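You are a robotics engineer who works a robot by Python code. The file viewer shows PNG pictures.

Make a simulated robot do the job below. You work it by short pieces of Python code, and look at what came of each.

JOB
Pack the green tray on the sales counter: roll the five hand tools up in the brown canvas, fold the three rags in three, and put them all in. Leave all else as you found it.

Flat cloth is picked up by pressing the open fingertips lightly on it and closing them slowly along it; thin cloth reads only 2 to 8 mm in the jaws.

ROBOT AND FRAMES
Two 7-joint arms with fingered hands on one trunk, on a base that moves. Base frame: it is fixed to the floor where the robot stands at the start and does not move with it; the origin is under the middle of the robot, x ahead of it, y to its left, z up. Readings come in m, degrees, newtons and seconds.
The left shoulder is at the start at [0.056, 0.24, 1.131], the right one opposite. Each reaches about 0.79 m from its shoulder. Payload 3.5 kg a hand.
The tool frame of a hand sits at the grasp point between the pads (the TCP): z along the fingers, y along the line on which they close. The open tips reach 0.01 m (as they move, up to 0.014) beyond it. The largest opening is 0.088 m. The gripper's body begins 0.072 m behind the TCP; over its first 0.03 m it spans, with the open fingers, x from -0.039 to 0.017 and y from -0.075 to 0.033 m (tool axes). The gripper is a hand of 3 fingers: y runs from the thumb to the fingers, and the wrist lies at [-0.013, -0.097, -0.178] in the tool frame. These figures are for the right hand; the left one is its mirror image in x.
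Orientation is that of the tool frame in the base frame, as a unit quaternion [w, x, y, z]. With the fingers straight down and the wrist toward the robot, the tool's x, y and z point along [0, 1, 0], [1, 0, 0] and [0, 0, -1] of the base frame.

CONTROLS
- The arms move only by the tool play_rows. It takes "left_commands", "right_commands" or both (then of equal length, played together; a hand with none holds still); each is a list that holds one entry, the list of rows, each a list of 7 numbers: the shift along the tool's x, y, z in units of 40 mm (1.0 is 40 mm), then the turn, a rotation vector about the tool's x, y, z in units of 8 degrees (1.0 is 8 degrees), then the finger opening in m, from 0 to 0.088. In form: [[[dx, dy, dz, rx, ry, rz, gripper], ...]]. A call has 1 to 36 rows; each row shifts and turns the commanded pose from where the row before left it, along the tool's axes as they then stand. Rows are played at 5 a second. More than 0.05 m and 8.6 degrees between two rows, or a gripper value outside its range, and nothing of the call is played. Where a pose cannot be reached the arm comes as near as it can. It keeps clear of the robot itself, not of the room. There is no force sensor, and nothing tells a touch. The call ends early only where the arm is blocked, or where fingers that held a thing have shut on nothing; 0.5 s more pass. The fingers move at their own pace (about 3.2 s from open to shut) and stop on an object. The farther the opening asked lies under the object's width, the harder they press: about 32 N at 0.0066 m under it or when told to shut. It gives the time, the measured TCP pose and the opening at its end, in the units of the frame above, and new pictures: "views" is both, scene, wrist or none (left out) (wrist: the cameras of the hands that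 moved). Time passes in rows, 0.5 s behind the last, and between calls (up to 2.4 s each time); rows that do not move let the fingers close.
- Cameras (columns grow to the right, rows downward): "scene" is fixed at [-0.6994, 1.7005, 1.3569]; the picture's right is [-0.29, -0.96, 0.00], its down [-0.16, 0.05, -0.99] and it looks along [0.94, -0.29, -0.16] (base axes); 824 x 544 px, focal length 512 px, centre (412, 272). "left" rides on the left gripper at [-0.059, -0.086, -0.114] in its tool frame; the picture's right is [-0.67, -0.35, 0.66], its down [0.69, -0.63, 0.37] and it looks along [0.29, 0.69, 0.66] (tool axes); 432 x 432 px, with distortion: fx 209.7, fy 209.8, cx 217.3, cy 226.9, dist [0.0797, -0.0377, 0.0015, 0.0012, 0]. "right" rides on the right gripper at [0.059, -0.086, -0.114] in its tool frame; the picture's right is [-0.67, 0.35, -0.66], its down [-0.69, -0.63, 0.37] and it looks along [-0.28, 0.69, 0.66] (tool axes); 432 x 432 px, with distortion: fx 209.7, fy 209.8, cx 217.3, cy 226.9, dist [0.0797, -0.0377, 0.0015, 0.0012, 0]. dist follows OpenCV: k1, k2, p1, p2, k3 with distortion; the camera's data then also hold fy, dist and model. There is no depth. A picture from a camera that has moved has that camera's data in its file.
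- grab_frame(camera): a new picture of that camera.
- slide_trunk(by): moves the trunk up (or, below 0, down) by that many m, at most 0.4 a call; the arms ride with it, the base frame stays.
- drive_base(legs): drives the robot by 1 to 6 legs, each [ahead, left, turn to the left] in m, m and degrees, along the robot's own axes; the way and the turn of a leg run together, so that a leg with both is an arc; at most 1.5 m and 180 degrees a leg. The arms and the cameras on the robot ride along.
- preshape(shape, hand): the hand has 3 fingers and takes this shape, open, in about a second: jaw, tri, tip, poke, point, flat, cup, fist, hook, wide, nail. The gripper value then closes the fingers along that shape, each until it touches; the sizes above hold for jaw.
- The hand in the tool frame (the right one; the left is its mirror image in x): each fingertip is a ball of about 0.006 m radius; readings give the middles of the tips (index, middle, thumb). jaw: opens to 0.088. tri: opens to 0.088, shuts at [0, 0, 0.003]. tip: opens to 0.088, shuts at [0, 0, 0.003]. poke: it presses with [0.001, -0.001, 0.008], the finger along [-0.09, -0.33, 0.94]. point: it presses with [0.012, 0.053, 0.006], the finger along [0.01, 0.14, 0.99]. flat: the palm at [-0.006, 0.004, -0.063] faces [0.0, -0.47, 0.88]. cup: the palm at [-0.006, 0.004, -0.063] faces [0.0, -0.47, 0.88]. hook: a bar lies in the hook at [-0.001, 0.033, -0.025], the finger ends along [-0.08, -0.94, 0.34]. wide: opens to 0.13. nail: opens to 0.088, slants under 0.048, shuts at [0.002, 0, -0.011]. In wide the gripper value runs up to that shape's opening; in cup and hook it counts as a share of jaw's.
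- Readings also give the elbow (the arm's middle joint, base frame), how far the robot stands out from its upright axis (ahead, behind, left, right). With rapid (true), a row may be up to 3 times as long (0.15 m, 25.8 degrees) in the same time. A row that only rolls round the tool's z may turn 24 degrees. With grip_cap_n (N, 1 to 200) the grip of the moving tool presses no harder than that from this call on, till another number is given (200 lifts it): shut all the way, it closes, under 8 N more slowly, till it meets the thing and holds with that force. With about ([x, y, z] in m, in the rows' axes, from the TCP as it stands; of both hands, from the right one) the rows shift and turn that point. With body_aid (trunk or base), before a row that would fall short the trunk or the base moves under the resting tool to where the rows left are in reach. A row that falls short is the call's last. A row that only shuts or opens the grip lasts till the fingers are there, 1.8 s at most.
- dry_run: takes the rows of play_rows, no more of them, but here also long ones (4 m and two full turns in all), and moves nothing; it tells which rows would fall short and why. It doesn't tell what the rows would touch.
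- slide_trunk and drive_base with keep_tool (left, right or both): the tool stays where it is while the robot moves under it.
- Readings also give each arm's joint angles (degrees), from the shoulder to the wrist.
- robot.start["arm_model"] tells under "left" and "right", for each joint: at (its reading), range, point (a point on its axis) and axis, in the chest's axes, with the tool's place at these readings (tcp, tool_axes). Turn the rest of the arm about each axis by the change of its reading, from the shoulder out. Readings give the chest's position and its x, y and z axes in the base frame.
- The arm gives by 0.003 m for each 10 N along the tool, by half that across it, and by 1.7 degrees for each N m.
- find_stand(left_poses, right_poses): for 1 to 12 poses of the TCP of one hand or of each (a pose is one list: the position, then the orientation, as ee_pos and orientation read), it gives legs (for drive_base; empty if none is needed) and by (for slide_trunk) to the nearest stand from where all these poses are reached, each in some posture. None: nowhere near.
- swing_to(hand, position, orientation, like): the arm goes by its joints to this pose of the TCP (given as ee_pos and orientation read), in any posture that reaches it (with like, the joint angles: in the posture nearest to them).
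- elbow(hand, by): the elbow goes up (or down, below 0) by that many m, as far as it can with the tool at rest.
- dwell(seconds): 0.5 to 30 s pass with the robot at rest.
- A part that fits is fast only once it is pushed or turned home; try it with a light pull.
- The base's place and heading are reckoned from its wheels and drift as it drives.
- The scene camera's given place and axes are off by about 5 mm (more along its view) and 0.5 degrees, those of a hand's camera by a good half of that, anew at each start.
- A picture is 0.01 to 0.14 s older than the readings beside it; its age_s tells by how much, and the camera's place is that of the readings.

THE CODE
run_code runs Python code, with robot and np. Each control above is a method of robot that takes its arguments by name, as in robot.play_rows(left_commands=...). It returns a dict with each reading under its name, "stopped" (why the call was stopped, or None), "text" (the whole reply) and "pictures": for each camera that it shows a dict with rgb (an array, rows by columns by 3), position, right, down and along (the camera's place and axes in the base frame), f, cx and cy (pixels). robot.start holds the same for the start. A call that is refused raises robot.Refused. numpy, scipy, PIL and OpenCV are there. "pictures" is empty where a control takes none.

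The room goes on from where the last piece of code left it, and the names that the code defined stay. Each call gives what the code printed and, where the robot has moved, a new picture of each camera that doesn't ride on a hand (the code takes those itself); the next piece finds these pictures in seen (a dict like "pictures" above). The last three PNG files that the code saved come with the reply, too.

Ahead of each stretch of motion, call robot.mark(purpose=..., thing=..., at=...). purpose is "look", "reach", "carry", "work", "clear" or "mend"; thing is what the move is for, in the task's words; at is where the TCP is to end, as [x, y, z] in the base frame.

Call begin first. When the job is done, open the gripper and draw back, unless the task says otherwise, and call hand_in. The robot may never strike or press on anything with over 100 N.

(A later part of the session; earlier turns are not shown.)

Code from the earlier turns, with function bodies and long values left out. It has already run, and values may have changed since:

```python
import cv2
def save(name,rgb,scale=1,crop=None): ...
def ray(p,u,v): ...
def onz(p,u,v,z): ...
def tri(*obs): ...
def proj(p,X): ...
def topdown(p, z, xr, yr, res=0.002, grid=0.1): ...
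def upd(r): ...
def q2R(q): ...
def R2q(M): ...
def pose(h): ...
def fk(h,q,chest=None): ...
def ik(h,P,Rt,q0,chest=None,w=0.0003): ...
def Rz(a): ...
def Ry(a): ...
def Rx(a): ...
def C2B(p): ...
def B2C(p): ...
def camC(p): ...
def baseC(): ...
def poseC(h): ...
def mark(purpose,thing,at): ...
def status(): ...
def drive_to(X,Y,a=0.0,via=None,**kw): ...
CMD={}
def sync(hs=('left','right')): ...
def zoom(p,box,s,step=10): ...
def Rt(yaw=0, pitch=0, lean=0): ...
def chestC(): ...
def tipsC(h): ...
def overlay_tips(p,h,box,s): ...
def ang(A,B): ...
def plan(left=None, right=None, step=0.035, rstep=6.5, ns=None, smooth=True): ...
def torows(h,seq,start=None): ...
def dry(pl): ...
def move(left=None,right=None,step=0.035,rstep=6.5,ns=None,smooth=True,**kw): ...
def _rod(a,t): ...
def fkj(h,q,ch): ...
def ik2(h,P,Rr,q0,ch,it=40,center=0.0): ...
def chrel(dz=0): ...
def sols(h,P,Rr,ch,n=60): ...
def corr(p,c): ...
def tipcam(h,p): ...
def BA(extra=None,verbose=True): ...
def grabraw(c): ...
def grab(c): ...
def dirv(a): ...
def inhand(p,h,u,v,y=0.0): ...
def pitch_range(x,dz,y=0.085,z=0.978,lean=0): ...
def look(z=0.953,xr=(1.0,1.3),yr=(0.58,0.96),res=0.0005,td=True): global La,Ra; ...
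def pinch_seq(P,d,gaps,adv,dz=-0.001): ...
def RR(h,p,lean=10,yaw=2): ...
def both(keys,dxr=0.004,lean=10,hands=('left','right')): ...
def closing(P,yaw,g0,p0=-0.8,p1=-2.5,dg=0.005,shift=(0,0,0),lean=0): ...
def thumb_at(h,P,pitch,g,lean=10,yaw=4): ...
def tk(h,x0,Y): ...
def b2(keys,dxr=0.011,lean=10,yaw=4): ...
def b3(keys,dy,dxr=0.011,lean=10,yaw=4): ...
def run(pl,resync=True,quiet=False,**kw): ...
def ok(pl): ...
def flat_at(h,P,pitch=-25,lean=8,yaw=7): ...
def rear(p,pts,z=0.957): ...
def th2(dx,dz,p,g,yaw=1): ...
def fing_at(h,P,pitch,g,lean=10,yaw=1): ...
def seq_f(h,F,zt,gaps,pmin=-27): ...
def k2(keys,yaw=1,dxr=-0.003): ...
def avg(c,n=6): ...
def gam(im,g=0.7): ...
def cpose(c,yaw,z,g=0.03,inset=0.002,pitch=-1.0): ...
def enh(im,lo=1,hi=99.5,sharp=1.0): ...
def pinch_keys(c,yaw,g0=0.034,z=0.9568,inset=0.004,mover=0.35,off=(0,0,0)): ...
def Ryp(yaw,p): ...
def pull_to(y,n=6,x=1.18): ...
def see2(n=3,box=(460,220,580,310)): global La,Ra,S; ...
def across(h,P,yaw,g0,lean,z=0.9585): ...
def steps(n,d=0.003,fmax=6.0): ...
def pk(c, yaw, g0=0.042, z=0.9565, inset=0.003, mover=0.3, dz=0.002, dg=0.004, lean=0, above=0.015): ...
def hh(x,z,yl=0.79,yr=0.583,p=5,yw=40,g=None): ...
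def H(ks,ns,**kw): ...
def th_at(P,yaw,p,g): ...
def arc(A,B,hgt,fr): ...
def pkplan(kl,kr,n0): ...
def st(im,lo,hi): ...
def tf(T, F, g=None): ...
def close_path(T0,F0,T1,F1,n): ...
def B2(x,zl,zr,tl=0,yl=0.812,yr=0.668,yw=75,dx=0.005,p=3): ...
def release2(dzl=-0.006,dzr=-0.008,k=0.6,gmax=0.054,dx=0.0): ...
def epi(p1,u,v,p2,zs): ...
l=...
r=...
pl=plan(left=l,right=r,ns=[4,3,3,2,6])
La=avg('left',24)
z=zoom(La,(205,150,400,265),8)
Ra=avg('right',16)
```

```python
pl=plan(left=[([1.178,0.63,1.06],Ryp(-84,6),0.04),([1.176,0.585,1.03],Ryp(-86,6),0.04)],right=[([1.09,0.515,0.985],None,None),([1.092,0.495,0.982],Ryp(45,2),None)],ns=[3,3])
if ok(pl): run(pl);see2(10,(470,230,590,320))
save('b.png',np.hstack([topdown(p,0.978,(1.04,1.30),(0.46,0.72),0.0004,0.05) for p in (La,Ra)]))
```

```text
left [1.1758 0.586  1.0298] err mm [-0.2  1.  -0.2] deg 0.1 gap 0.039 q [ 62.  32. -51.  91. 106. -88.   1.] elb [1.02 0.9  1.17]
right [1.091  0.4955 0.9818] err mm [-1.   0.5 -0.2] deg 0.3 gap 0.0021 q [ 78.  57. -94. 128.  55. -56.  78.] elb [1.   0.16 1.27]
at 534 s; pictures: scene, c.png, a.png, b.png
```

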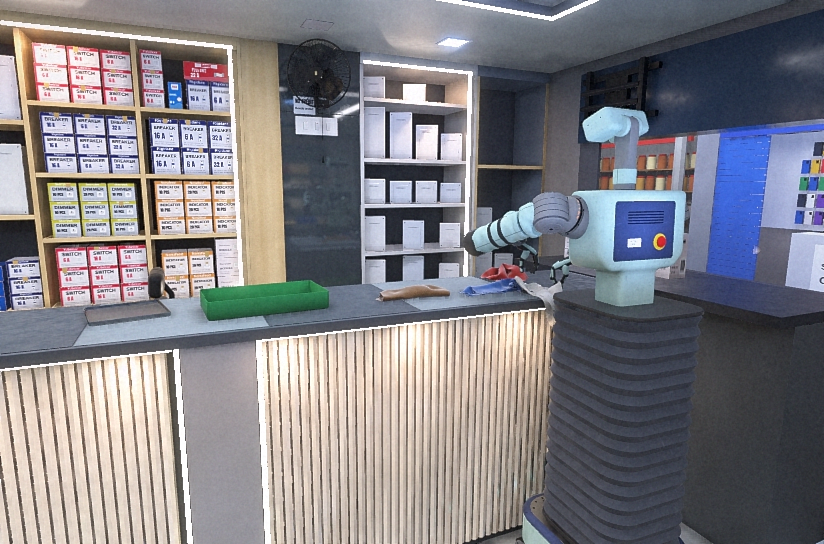

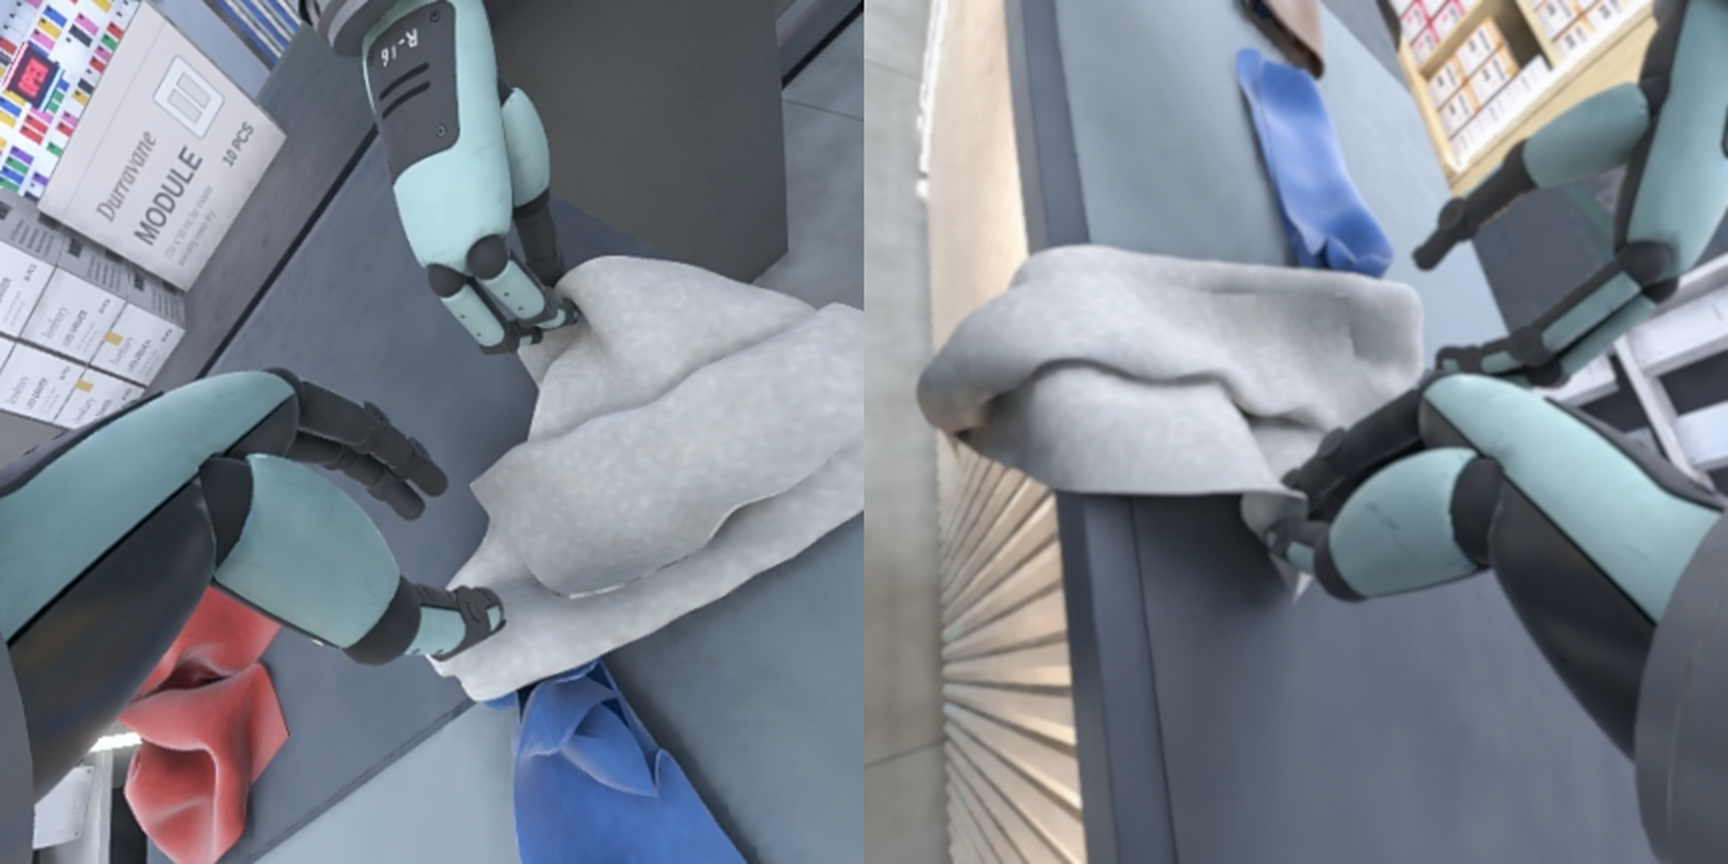

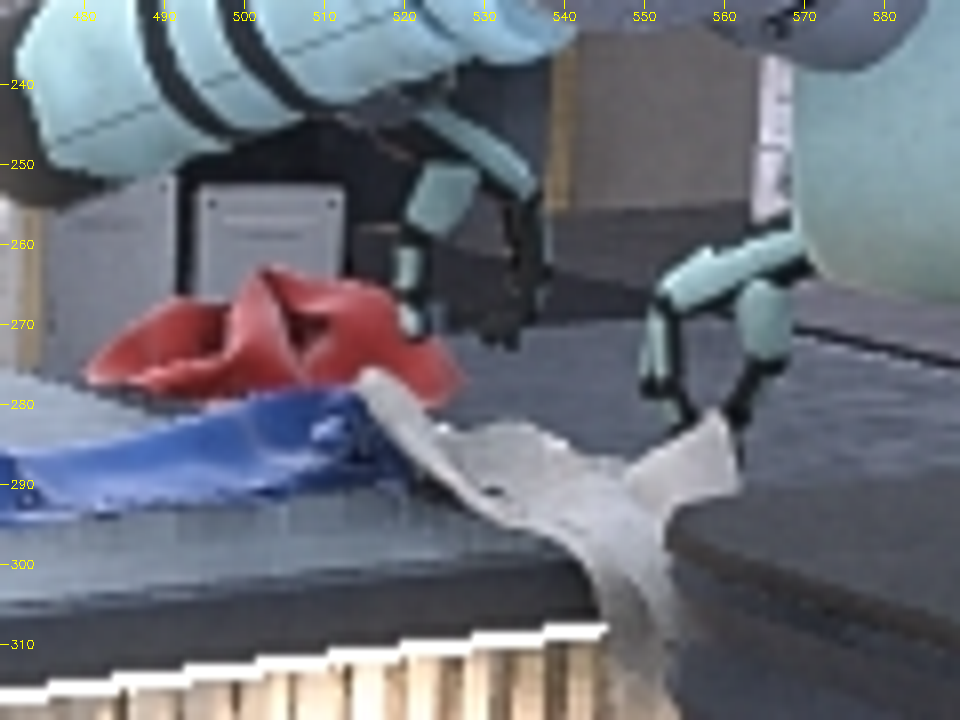

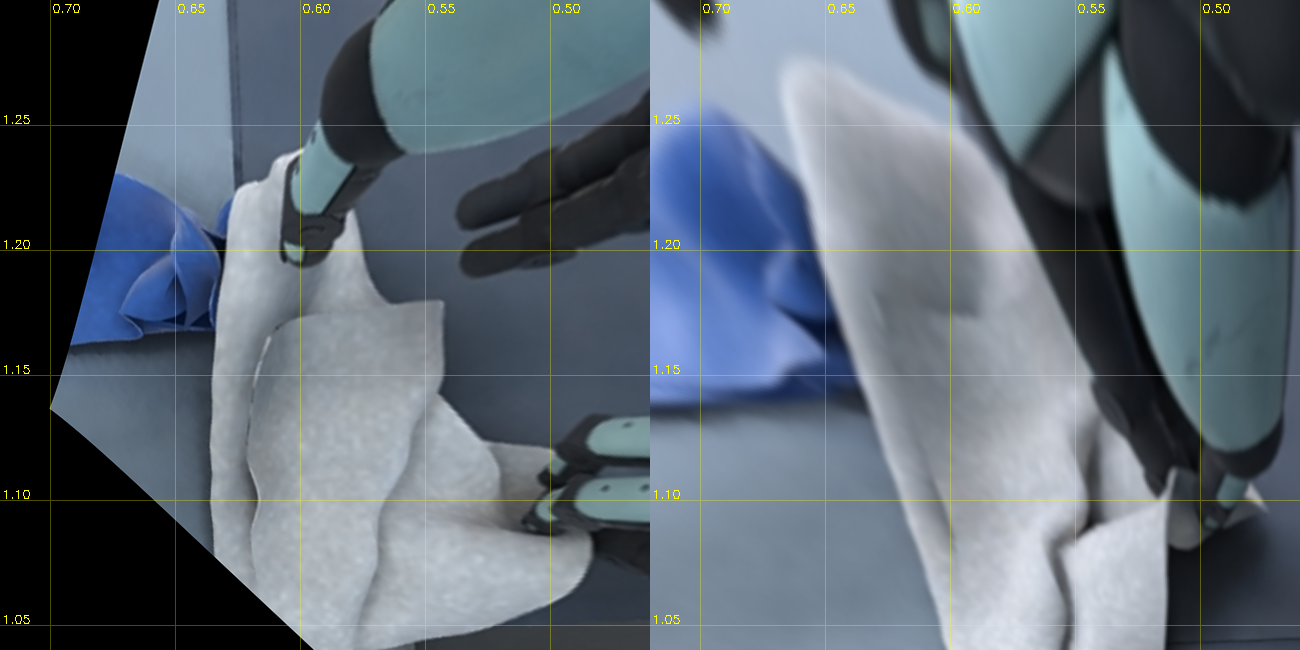

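```python
La,Ra=avg('left',16),avg('right',16)
save('a.png',np.hstack([st(zoom(La,(215,225,345,355),7),90,210),st(zoom(Ra,(170,110,300,240),7),90,230)]))
for n,(u,v) in dict(c=(287,298),c2=(275,293),h=(315,292),F=(236,242),ridge=(300,328),ridge2=(250,348)).items():
    print(n);[print('   ',e) for e in epi(La,u,v,Ra,[0.965,0.975,0.985,0.995,1.005])]
```

```text
c
    (0.965, [1.168, 0.61], [229.1, 165.9])
    (0.975, [1.165, 0.613], [232.9, 158.5])
    (0.985, [1.162, 0.615], [237.0, 150.5])
    (0.995, [1.159, 0.617], [241.4, 141.9])
    (1.005, [1.155, 0.62], [246.2, 132.5])
c2
    (0.965, [1.175, 0.602], [234.8, 173.6])
    (0.975, [1.171, 0.605], [238.4, 166.1])
    (0.985, [1.168, 0.607], [242.4, 158.1])
    (0.995, [1.164, 0.61], [246.6, 149.4])
    (1.005, [1.161, 0.613], [251.2, 139.9])
h
    (0.965, [1.146, 0.617], [213.7, 155.6])
    (0.975, [1.144, 0.619], [218.1, 148.0])
    (0.985, [1.142, 0.621], [222.7, 139.8])
    (0.995, [1.14, 0.623], [227.7, 131.0])
    (1.005, [1.138, 0.625], [233.2, 121.4])
F
    (0.965, [1.183, 0.536], [253.8, 226.8])
    (0.975, [1.179, 0.542], [257.2, 217.9])
    (0.985, [1.175, 0.549], [260.8, 208.3])
    (0.995, [1.171, 0.555], [264.8, 198.0])
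    (1.005, [1.168, 0.562], [269.0, 186.9])
ridge
    (0.965, [1.172, 0.633], [227.1, 150.2])
    (0.975, [1.168, 0.634], [230.9, 143.3])
    (0.985, [1.165, 0.635], [234.9, 135.9])
    (0.995, [1.162, 0.636], [239.2, 127.8])
    (1.005, [1.159, 0.637], [244.0, 119.1])
ridge2
    (0.965, [1.22, 0.627], [253.3, 163.9])
    (0.975, [1.214, 0.628], [256.2, 157.5])
    (0.985, [1.208, 0.63], [259.3, 150.6])
    (0.995, [1.202, 0.631], [262.7, 143.1])
    (1.005, [1.196, 0.633], [266.4, 134.9])
at 534 s; pictures: a.png
```

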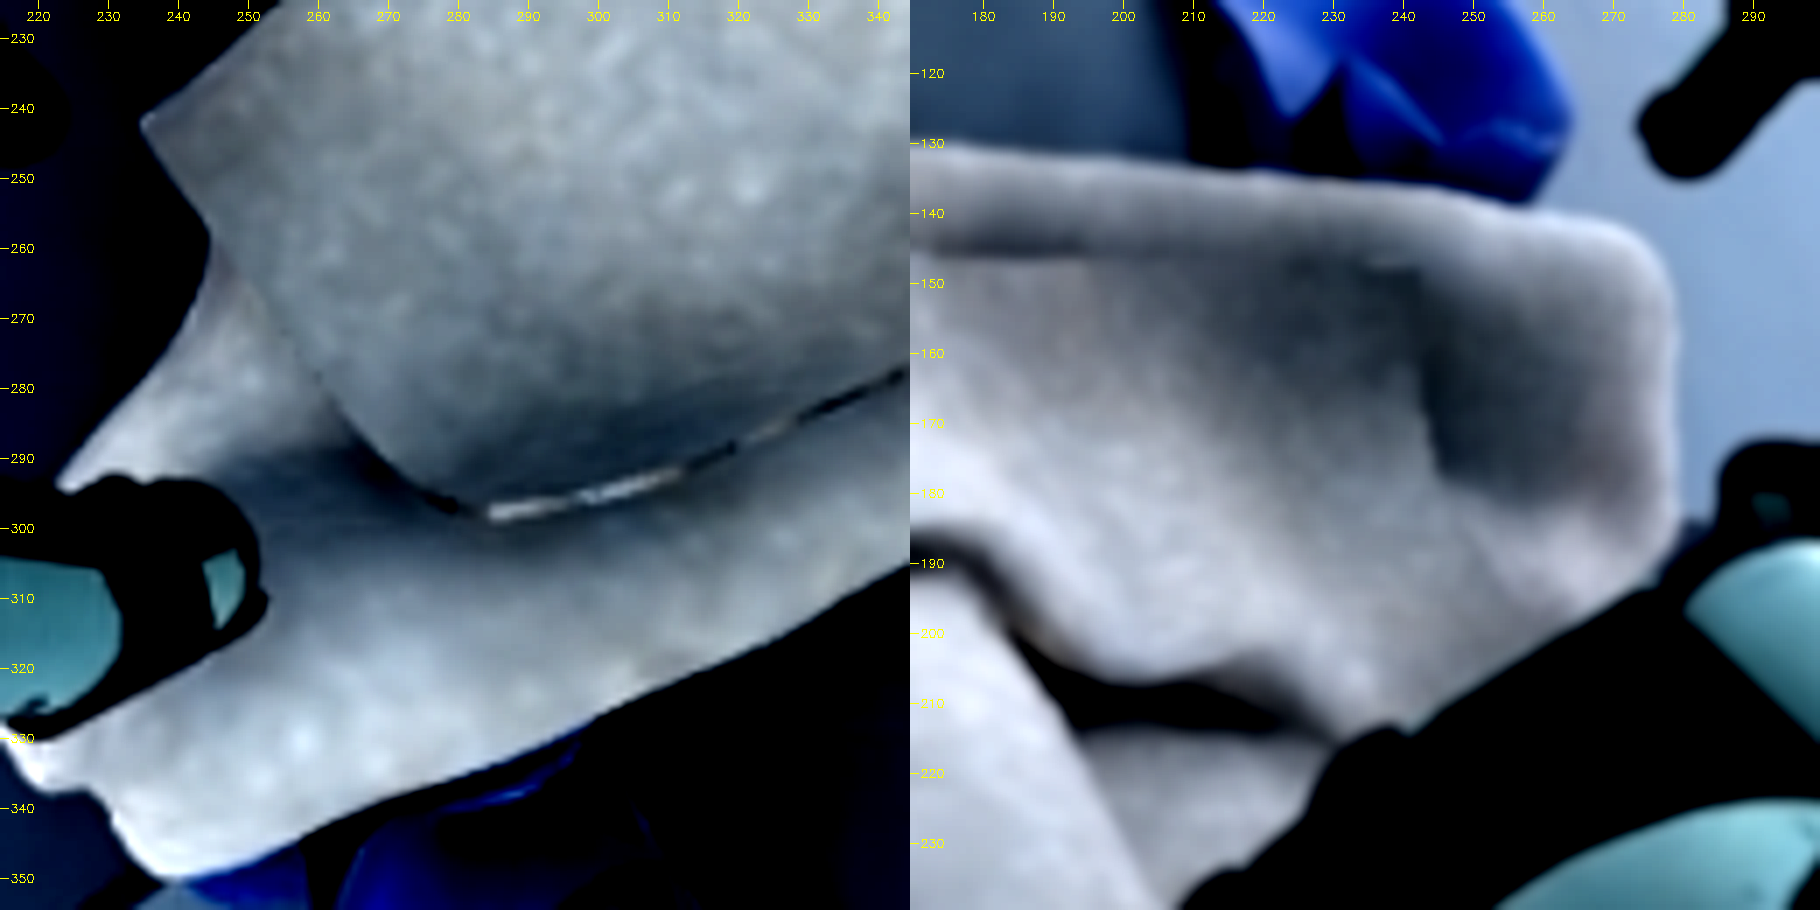

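```python
cl=close_path(np.array([1.159,0.627,0.9845]),np.array([1.161,0.576,0.980]),np.array([1.159,0.612,0.977]),np.array([1.160,0.588,0.9765]),6)
kl=[(cl[0][0]+[0,0.002,0.022],cl[0][1],cl[0][2])]+cl+[(None,None,0.0)]
pl=plan(left=kl,ns=[2,3]+[1]*6+[2],smooth=False)
if ok(pl):
    run(pl,grip_cap_n=18)
    P=CMD['left'][0]
    move(left=[(P+[0.002,0.008,0.03],None,None),(P+[0.012,0.05,0.075],Ryp(-82,4),None)],ns=[3,4]);see2(6,(470,230,590,320))
```

```text
left [1.1596 0.6011 0.9787] err mm [ 0.1  1.1 -0.5] deg 0.5 gap 0.006 q [ 50.  33. -47.  94. 102. -81. -11.] elb [0.99 0.92 1.12]
left [1.1714 0.6508 1.0542] err mm [-0.1  0.8 -0. ] deg 0.4 gap 0.0048 q [ 59.  43. -46. 100. 110. -88.   2.] elb [1.   0.96 1.18]
at 540 s; pictures: scene, c.png, a.png
```

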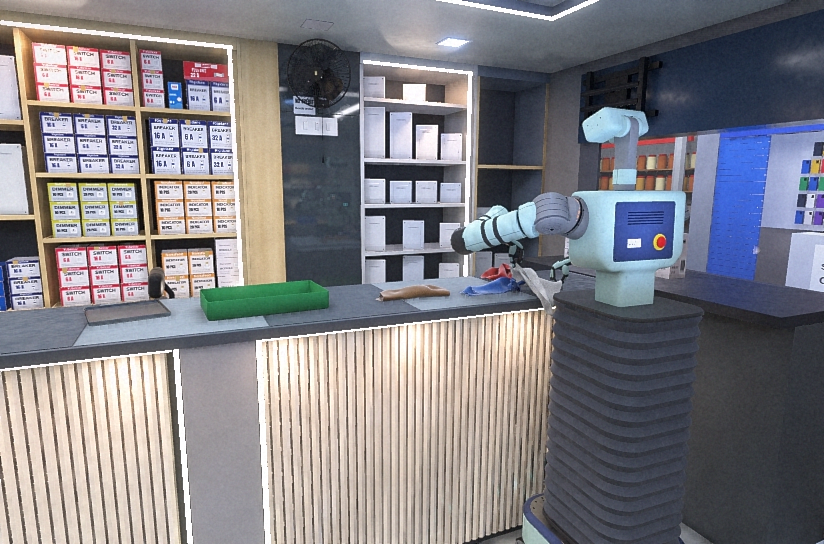

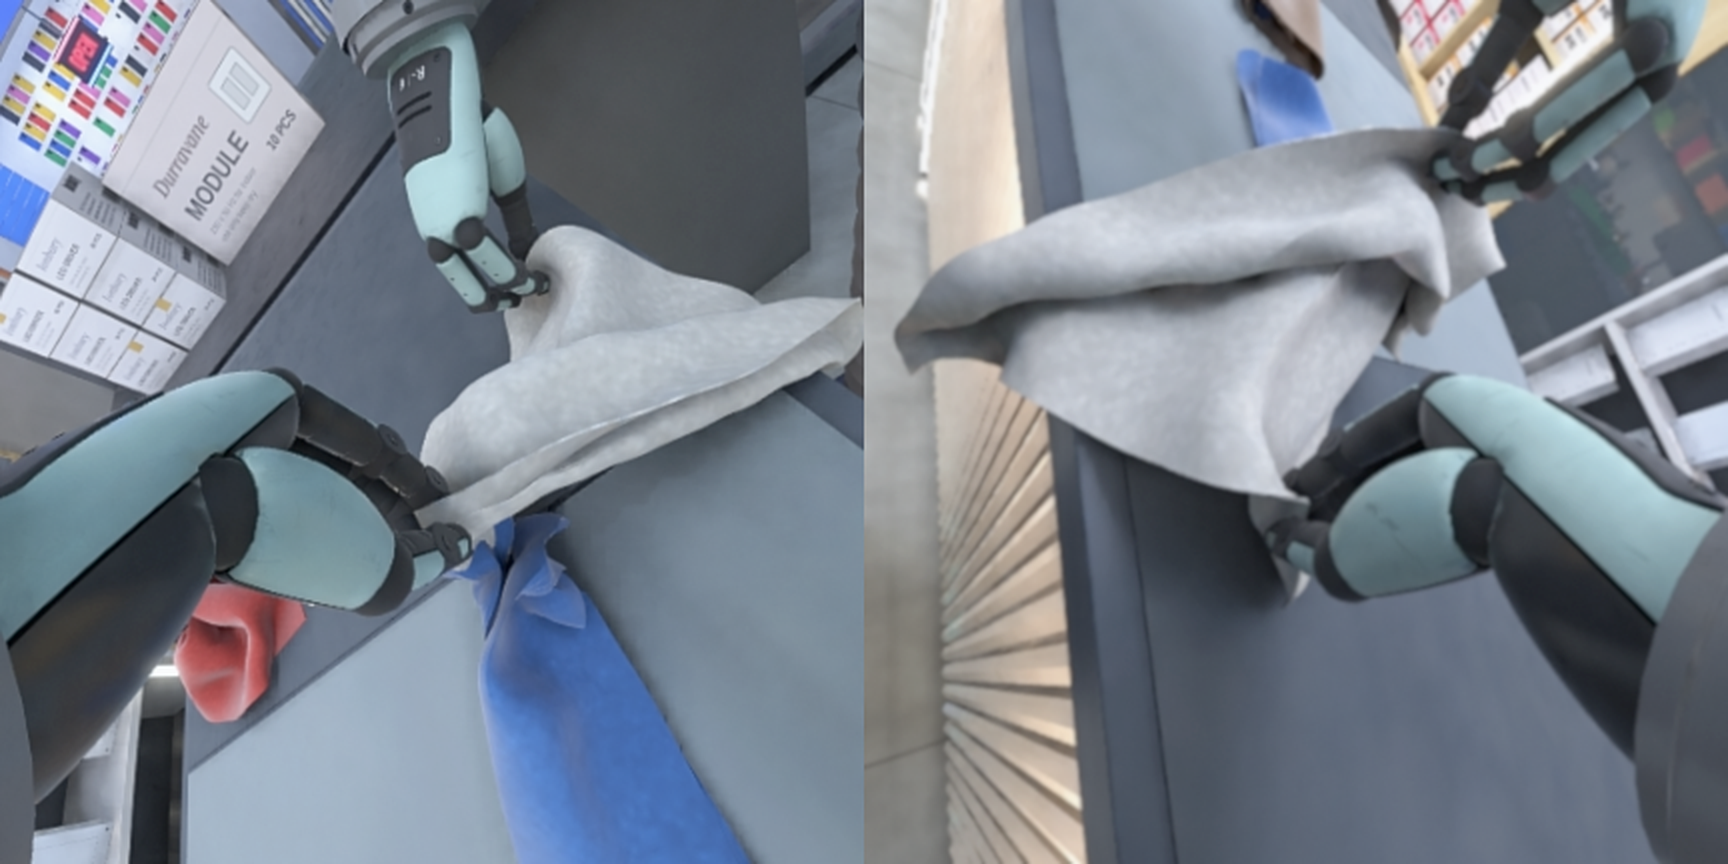

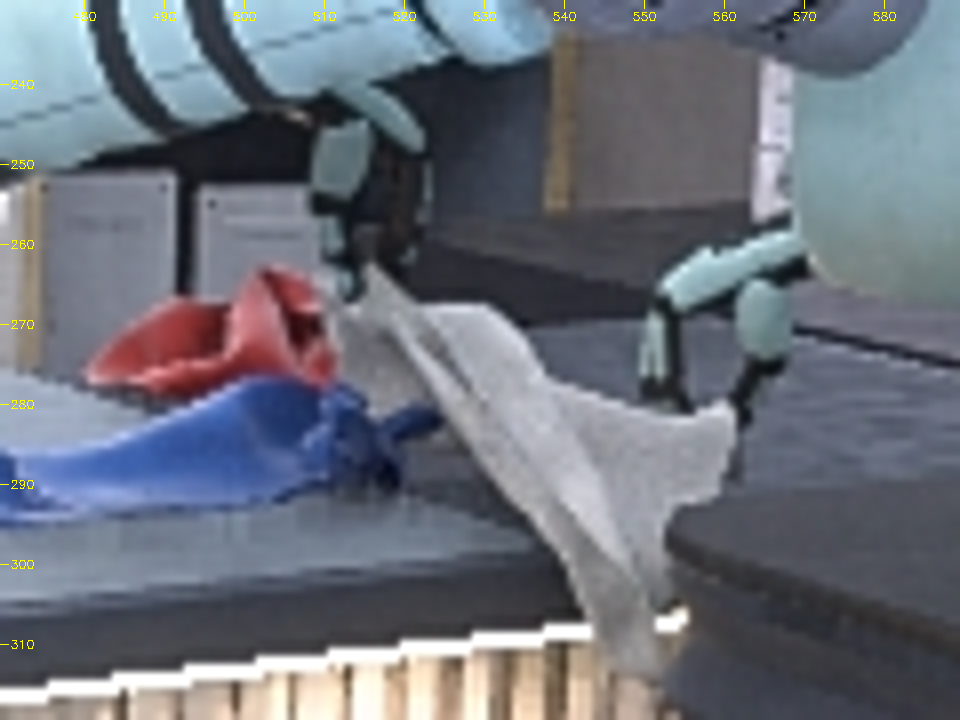

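```python
La,Ra=avg('left',16),avg('right',16)
save('a.png',st(zoom(Ra,(200,40,340,200),7),50,220))
save('b.png',st(zoom(La,(190,190,340,320),8),50,210))
S=avg('scene',12);save('c.png',zoom(S,(495,250,565,315),14))
```

```text
at 540 s; pictures: a.png, b.png, c.png
```

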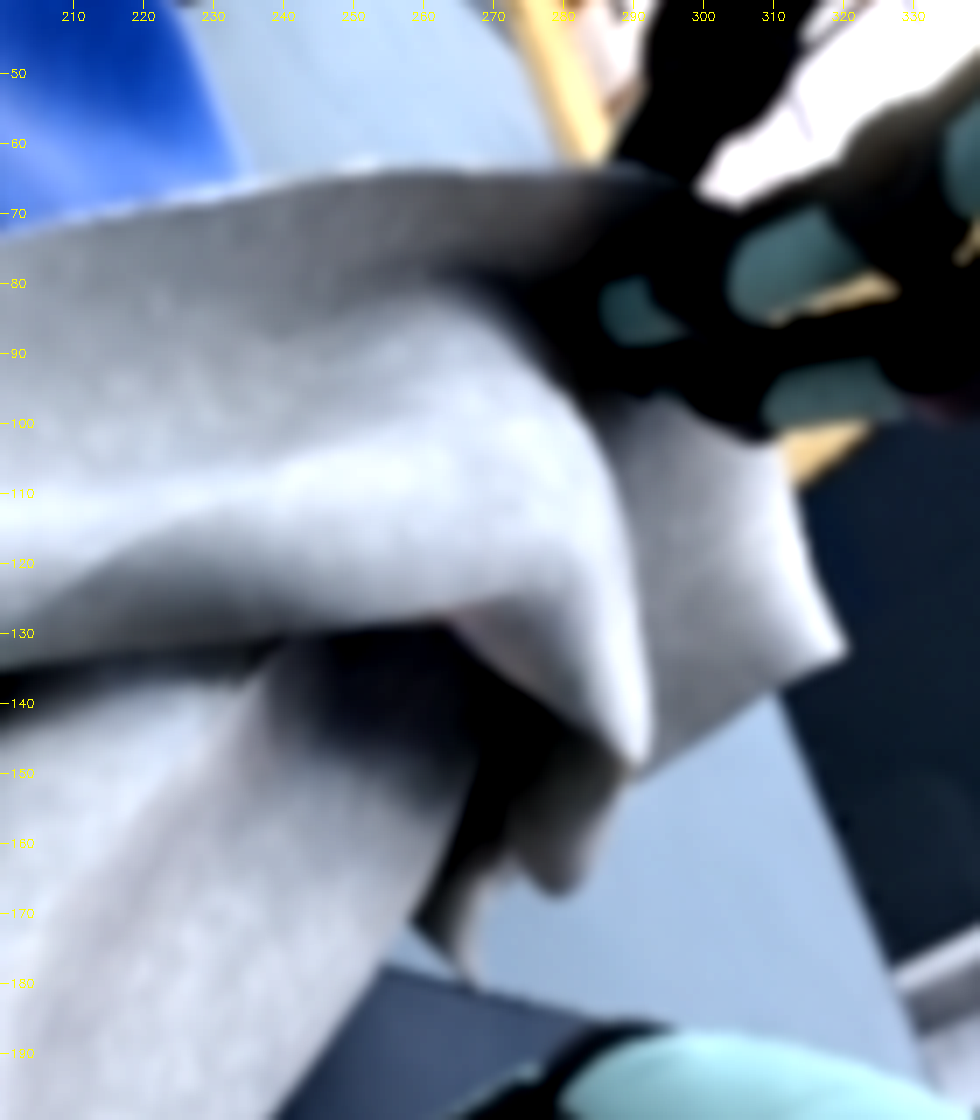

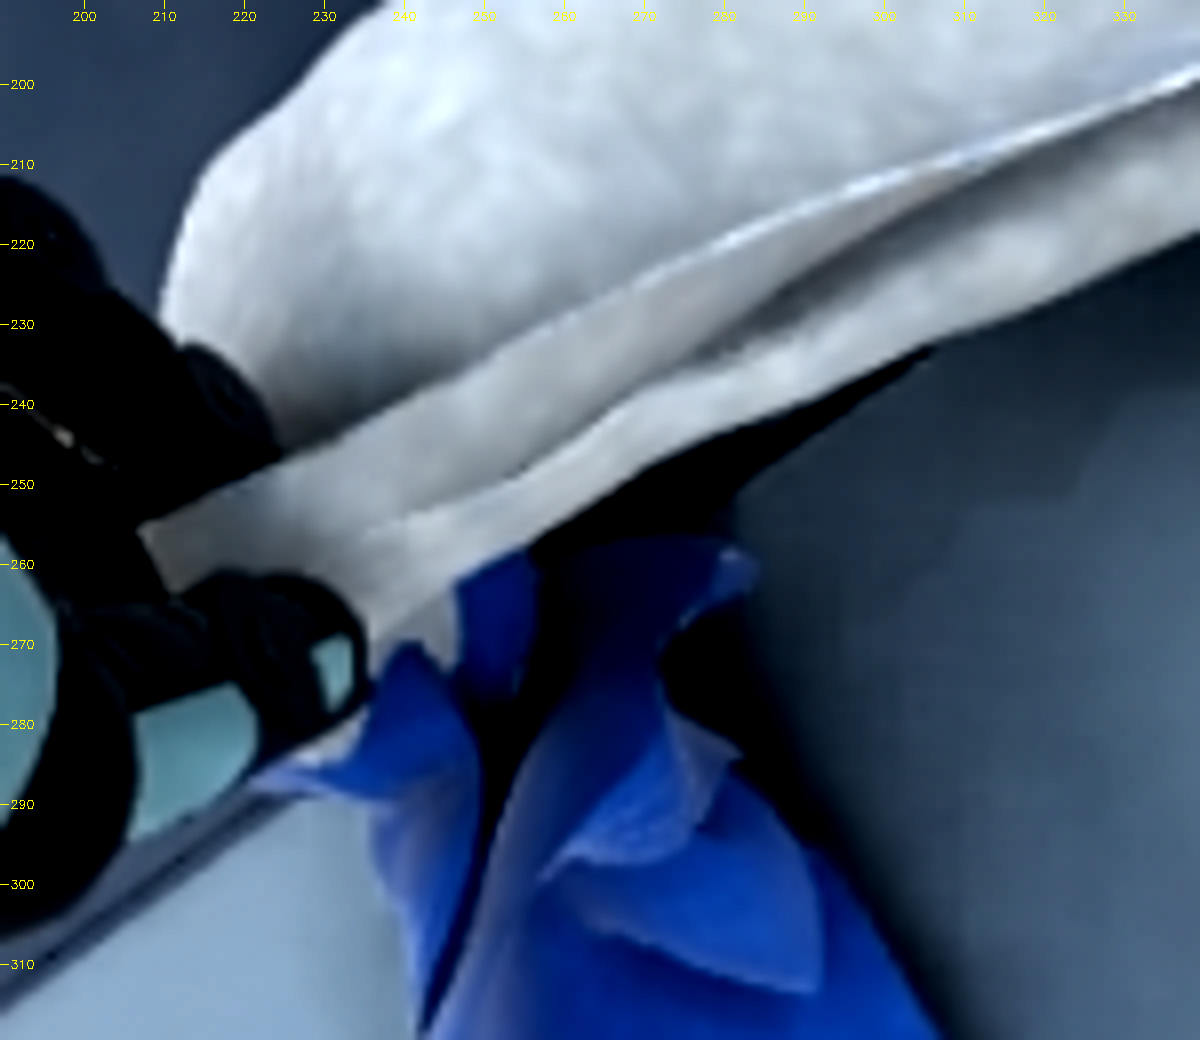

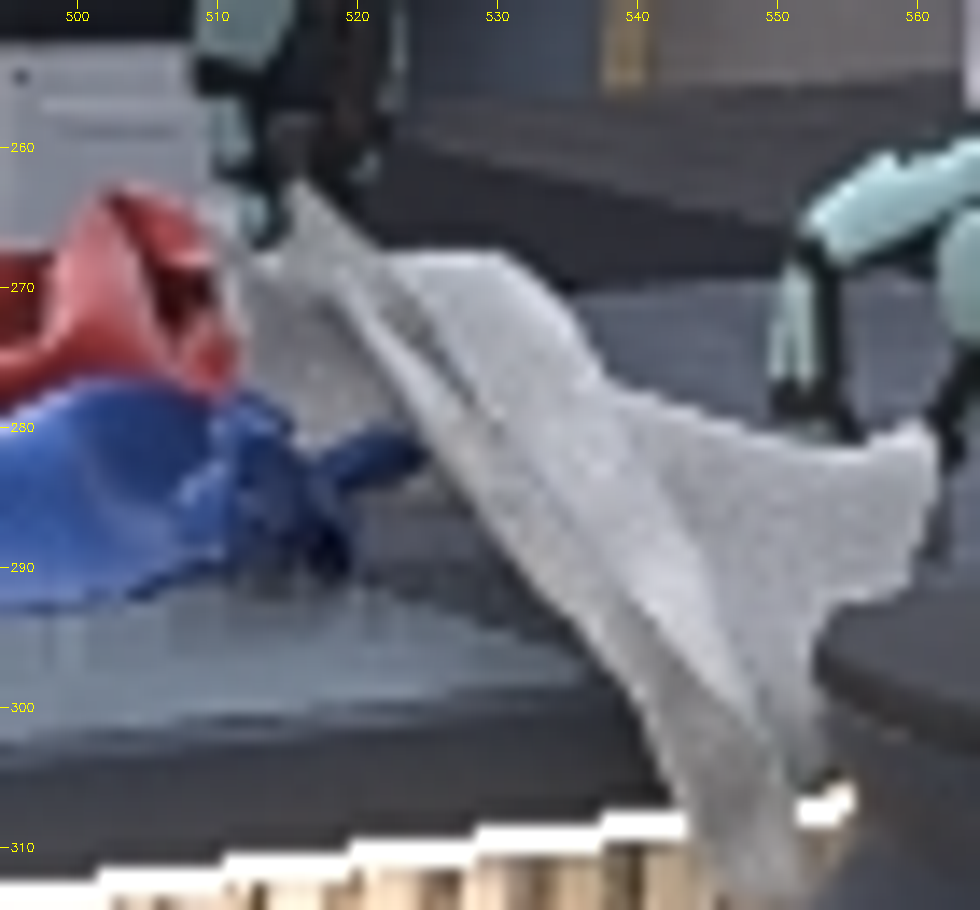

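```python
P=CMD['left'][0].copy()
move(left=[(P+[0.012,0.028,0.012],None,None)],right=[(None,None,None)],ns=[4]);see2(8,(470,230,590,320))
```

```text
left [1.1817 0.677  1.0646] err mm [-1.8 -1.  -1.6] deg 0.3 gap 0.0033 q [ 59.  46. -44.  98. 115. -90.  -2.] elb [0.99 0.97 1.19]
right [1.092  0.4977 0.9837] err mm [0.  2.7 1.7] deg 0.4 gap 0.0021 q [ 78.  57. -94. 128.  55. -56.  78.] elb [1.01 0.16 1.27]
at 542 s; pictures: scene, c.png, a.png
```

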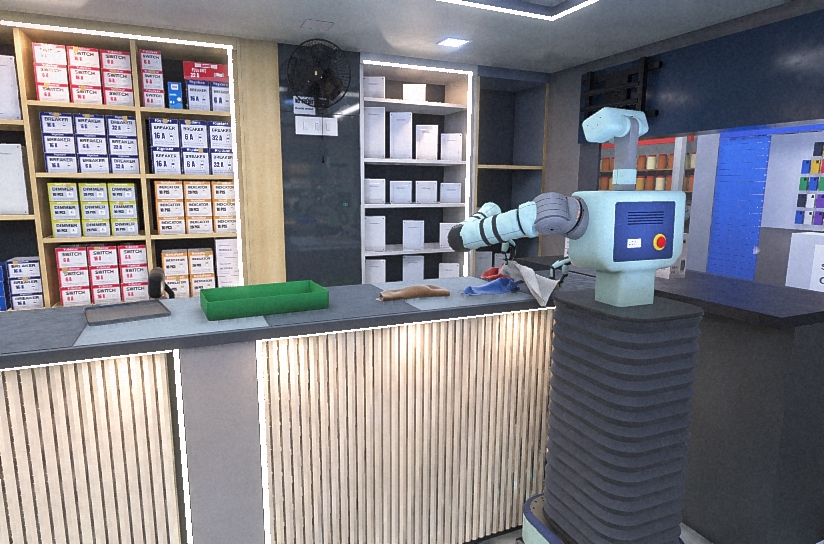

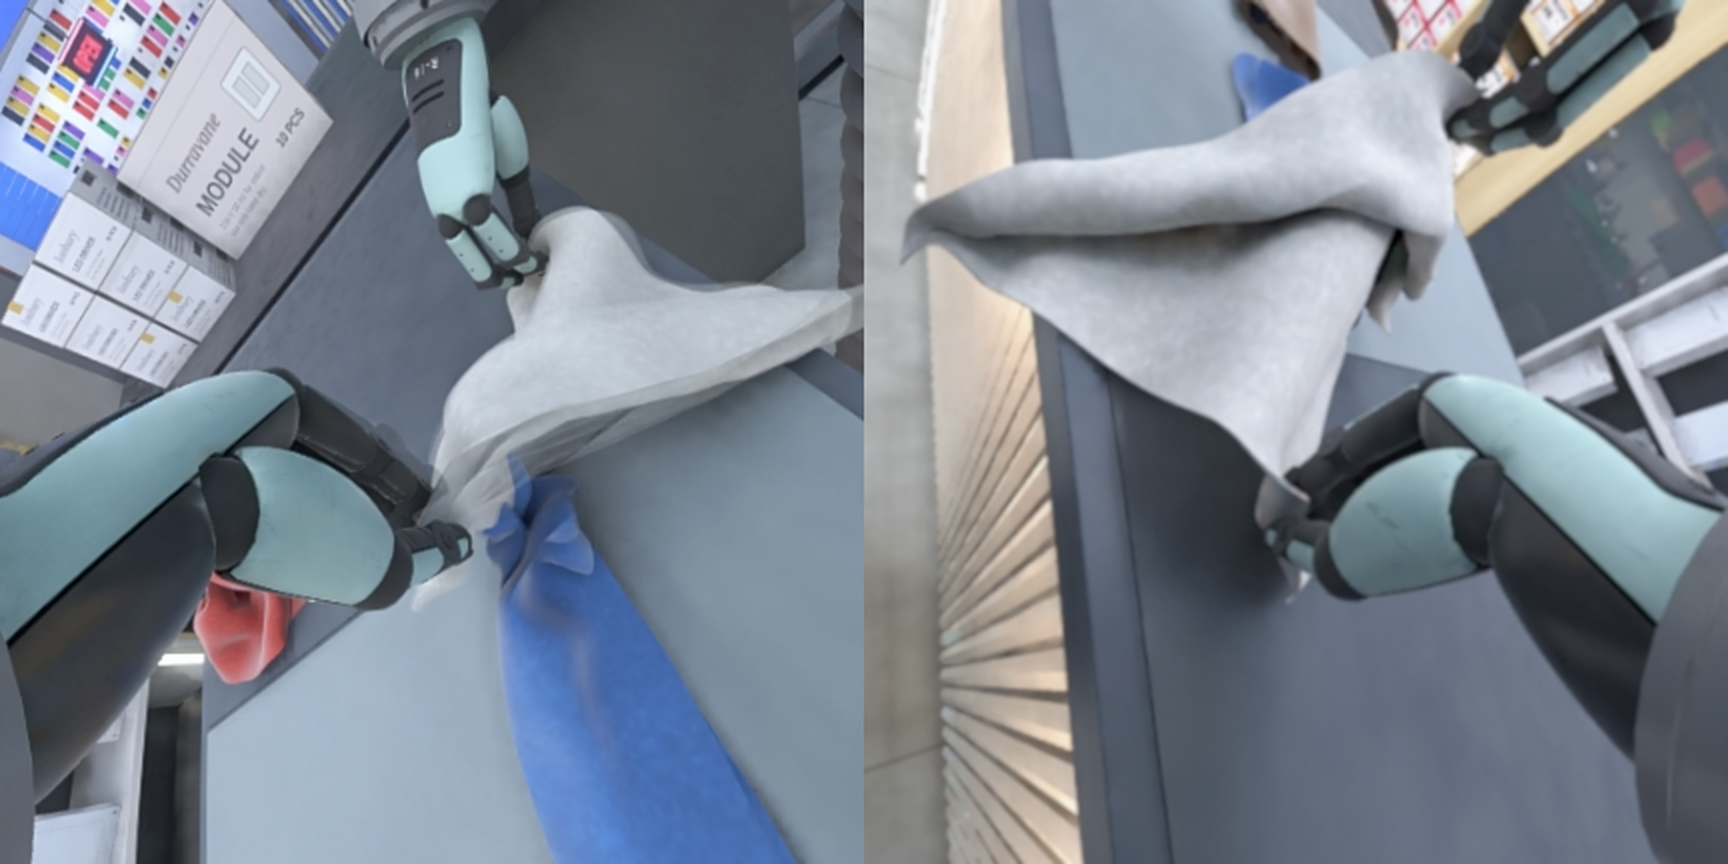

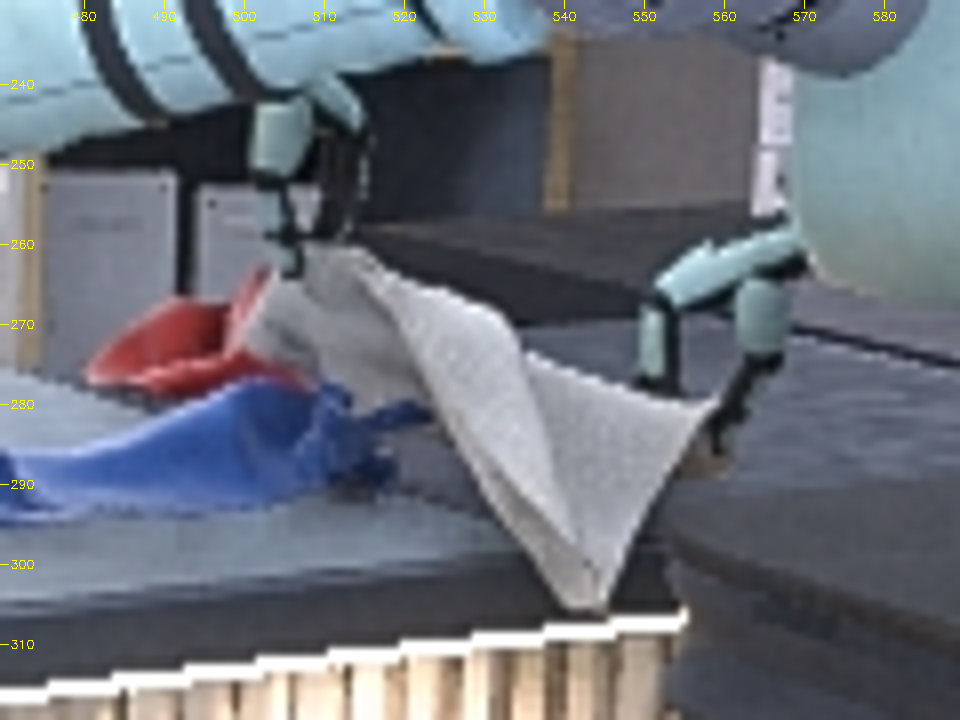

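```python
see2(6,(470,230,590,320))
r=robot.grab_frame(camera='left');print({k:v for k,v in r.items() if 'gap' in k or k=='time_s'})
```

```text
{}
at 542 s; pictures: c.png, a.png
```

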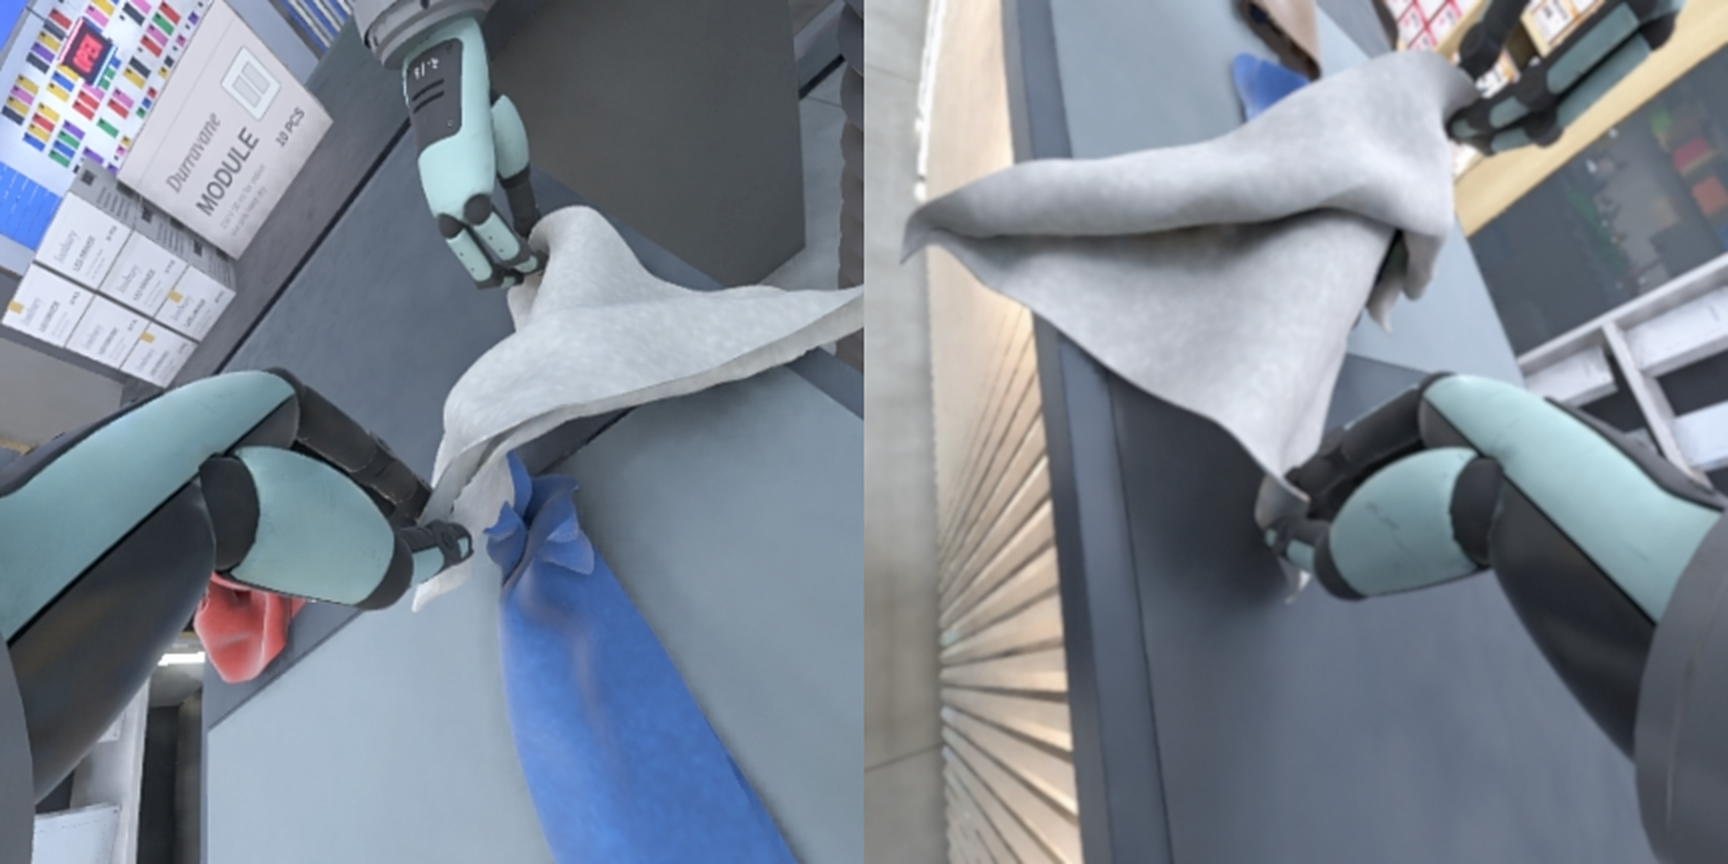

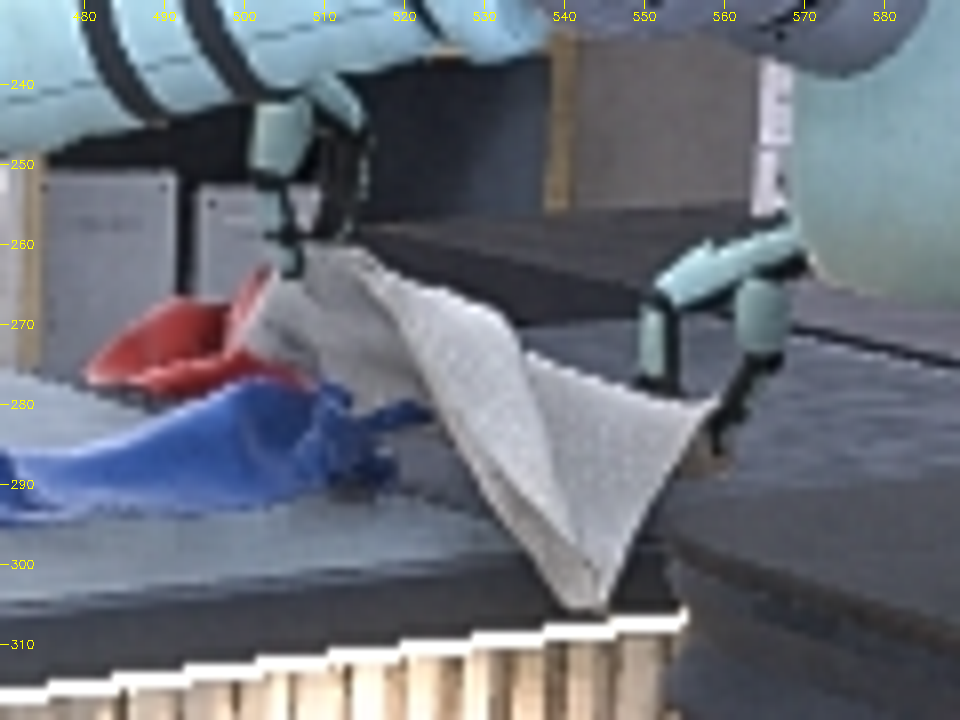

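```python
P=CMD['left'][0].copy()
move(left=[(P+[0.005,0.011,0.004],None,None),(None,None,None)],right=[(None,None,None),(None,None,None)],ns=[3,3]);see2(4,(470,230,590,320))
```

```text
left [1.1868 0.6877 1.0684] err mm [-1.7 -1.3 -1.8] deg 0.3 gap 0.0021 q [ 59.  47. -44.  97. 116. -90.  -3.] elb [0.99 0.97 1.19]
right [1.0919 0.4978 0.9838] err mm [-0.1  2.8  1.8] deg 0.6 gap 0.0021 q [ 78.  57. -94. 128.  55. -56.  78.] elb [1.01 0.16 1.27]
at 544 s; pictures: scene, c.png, a.png
```

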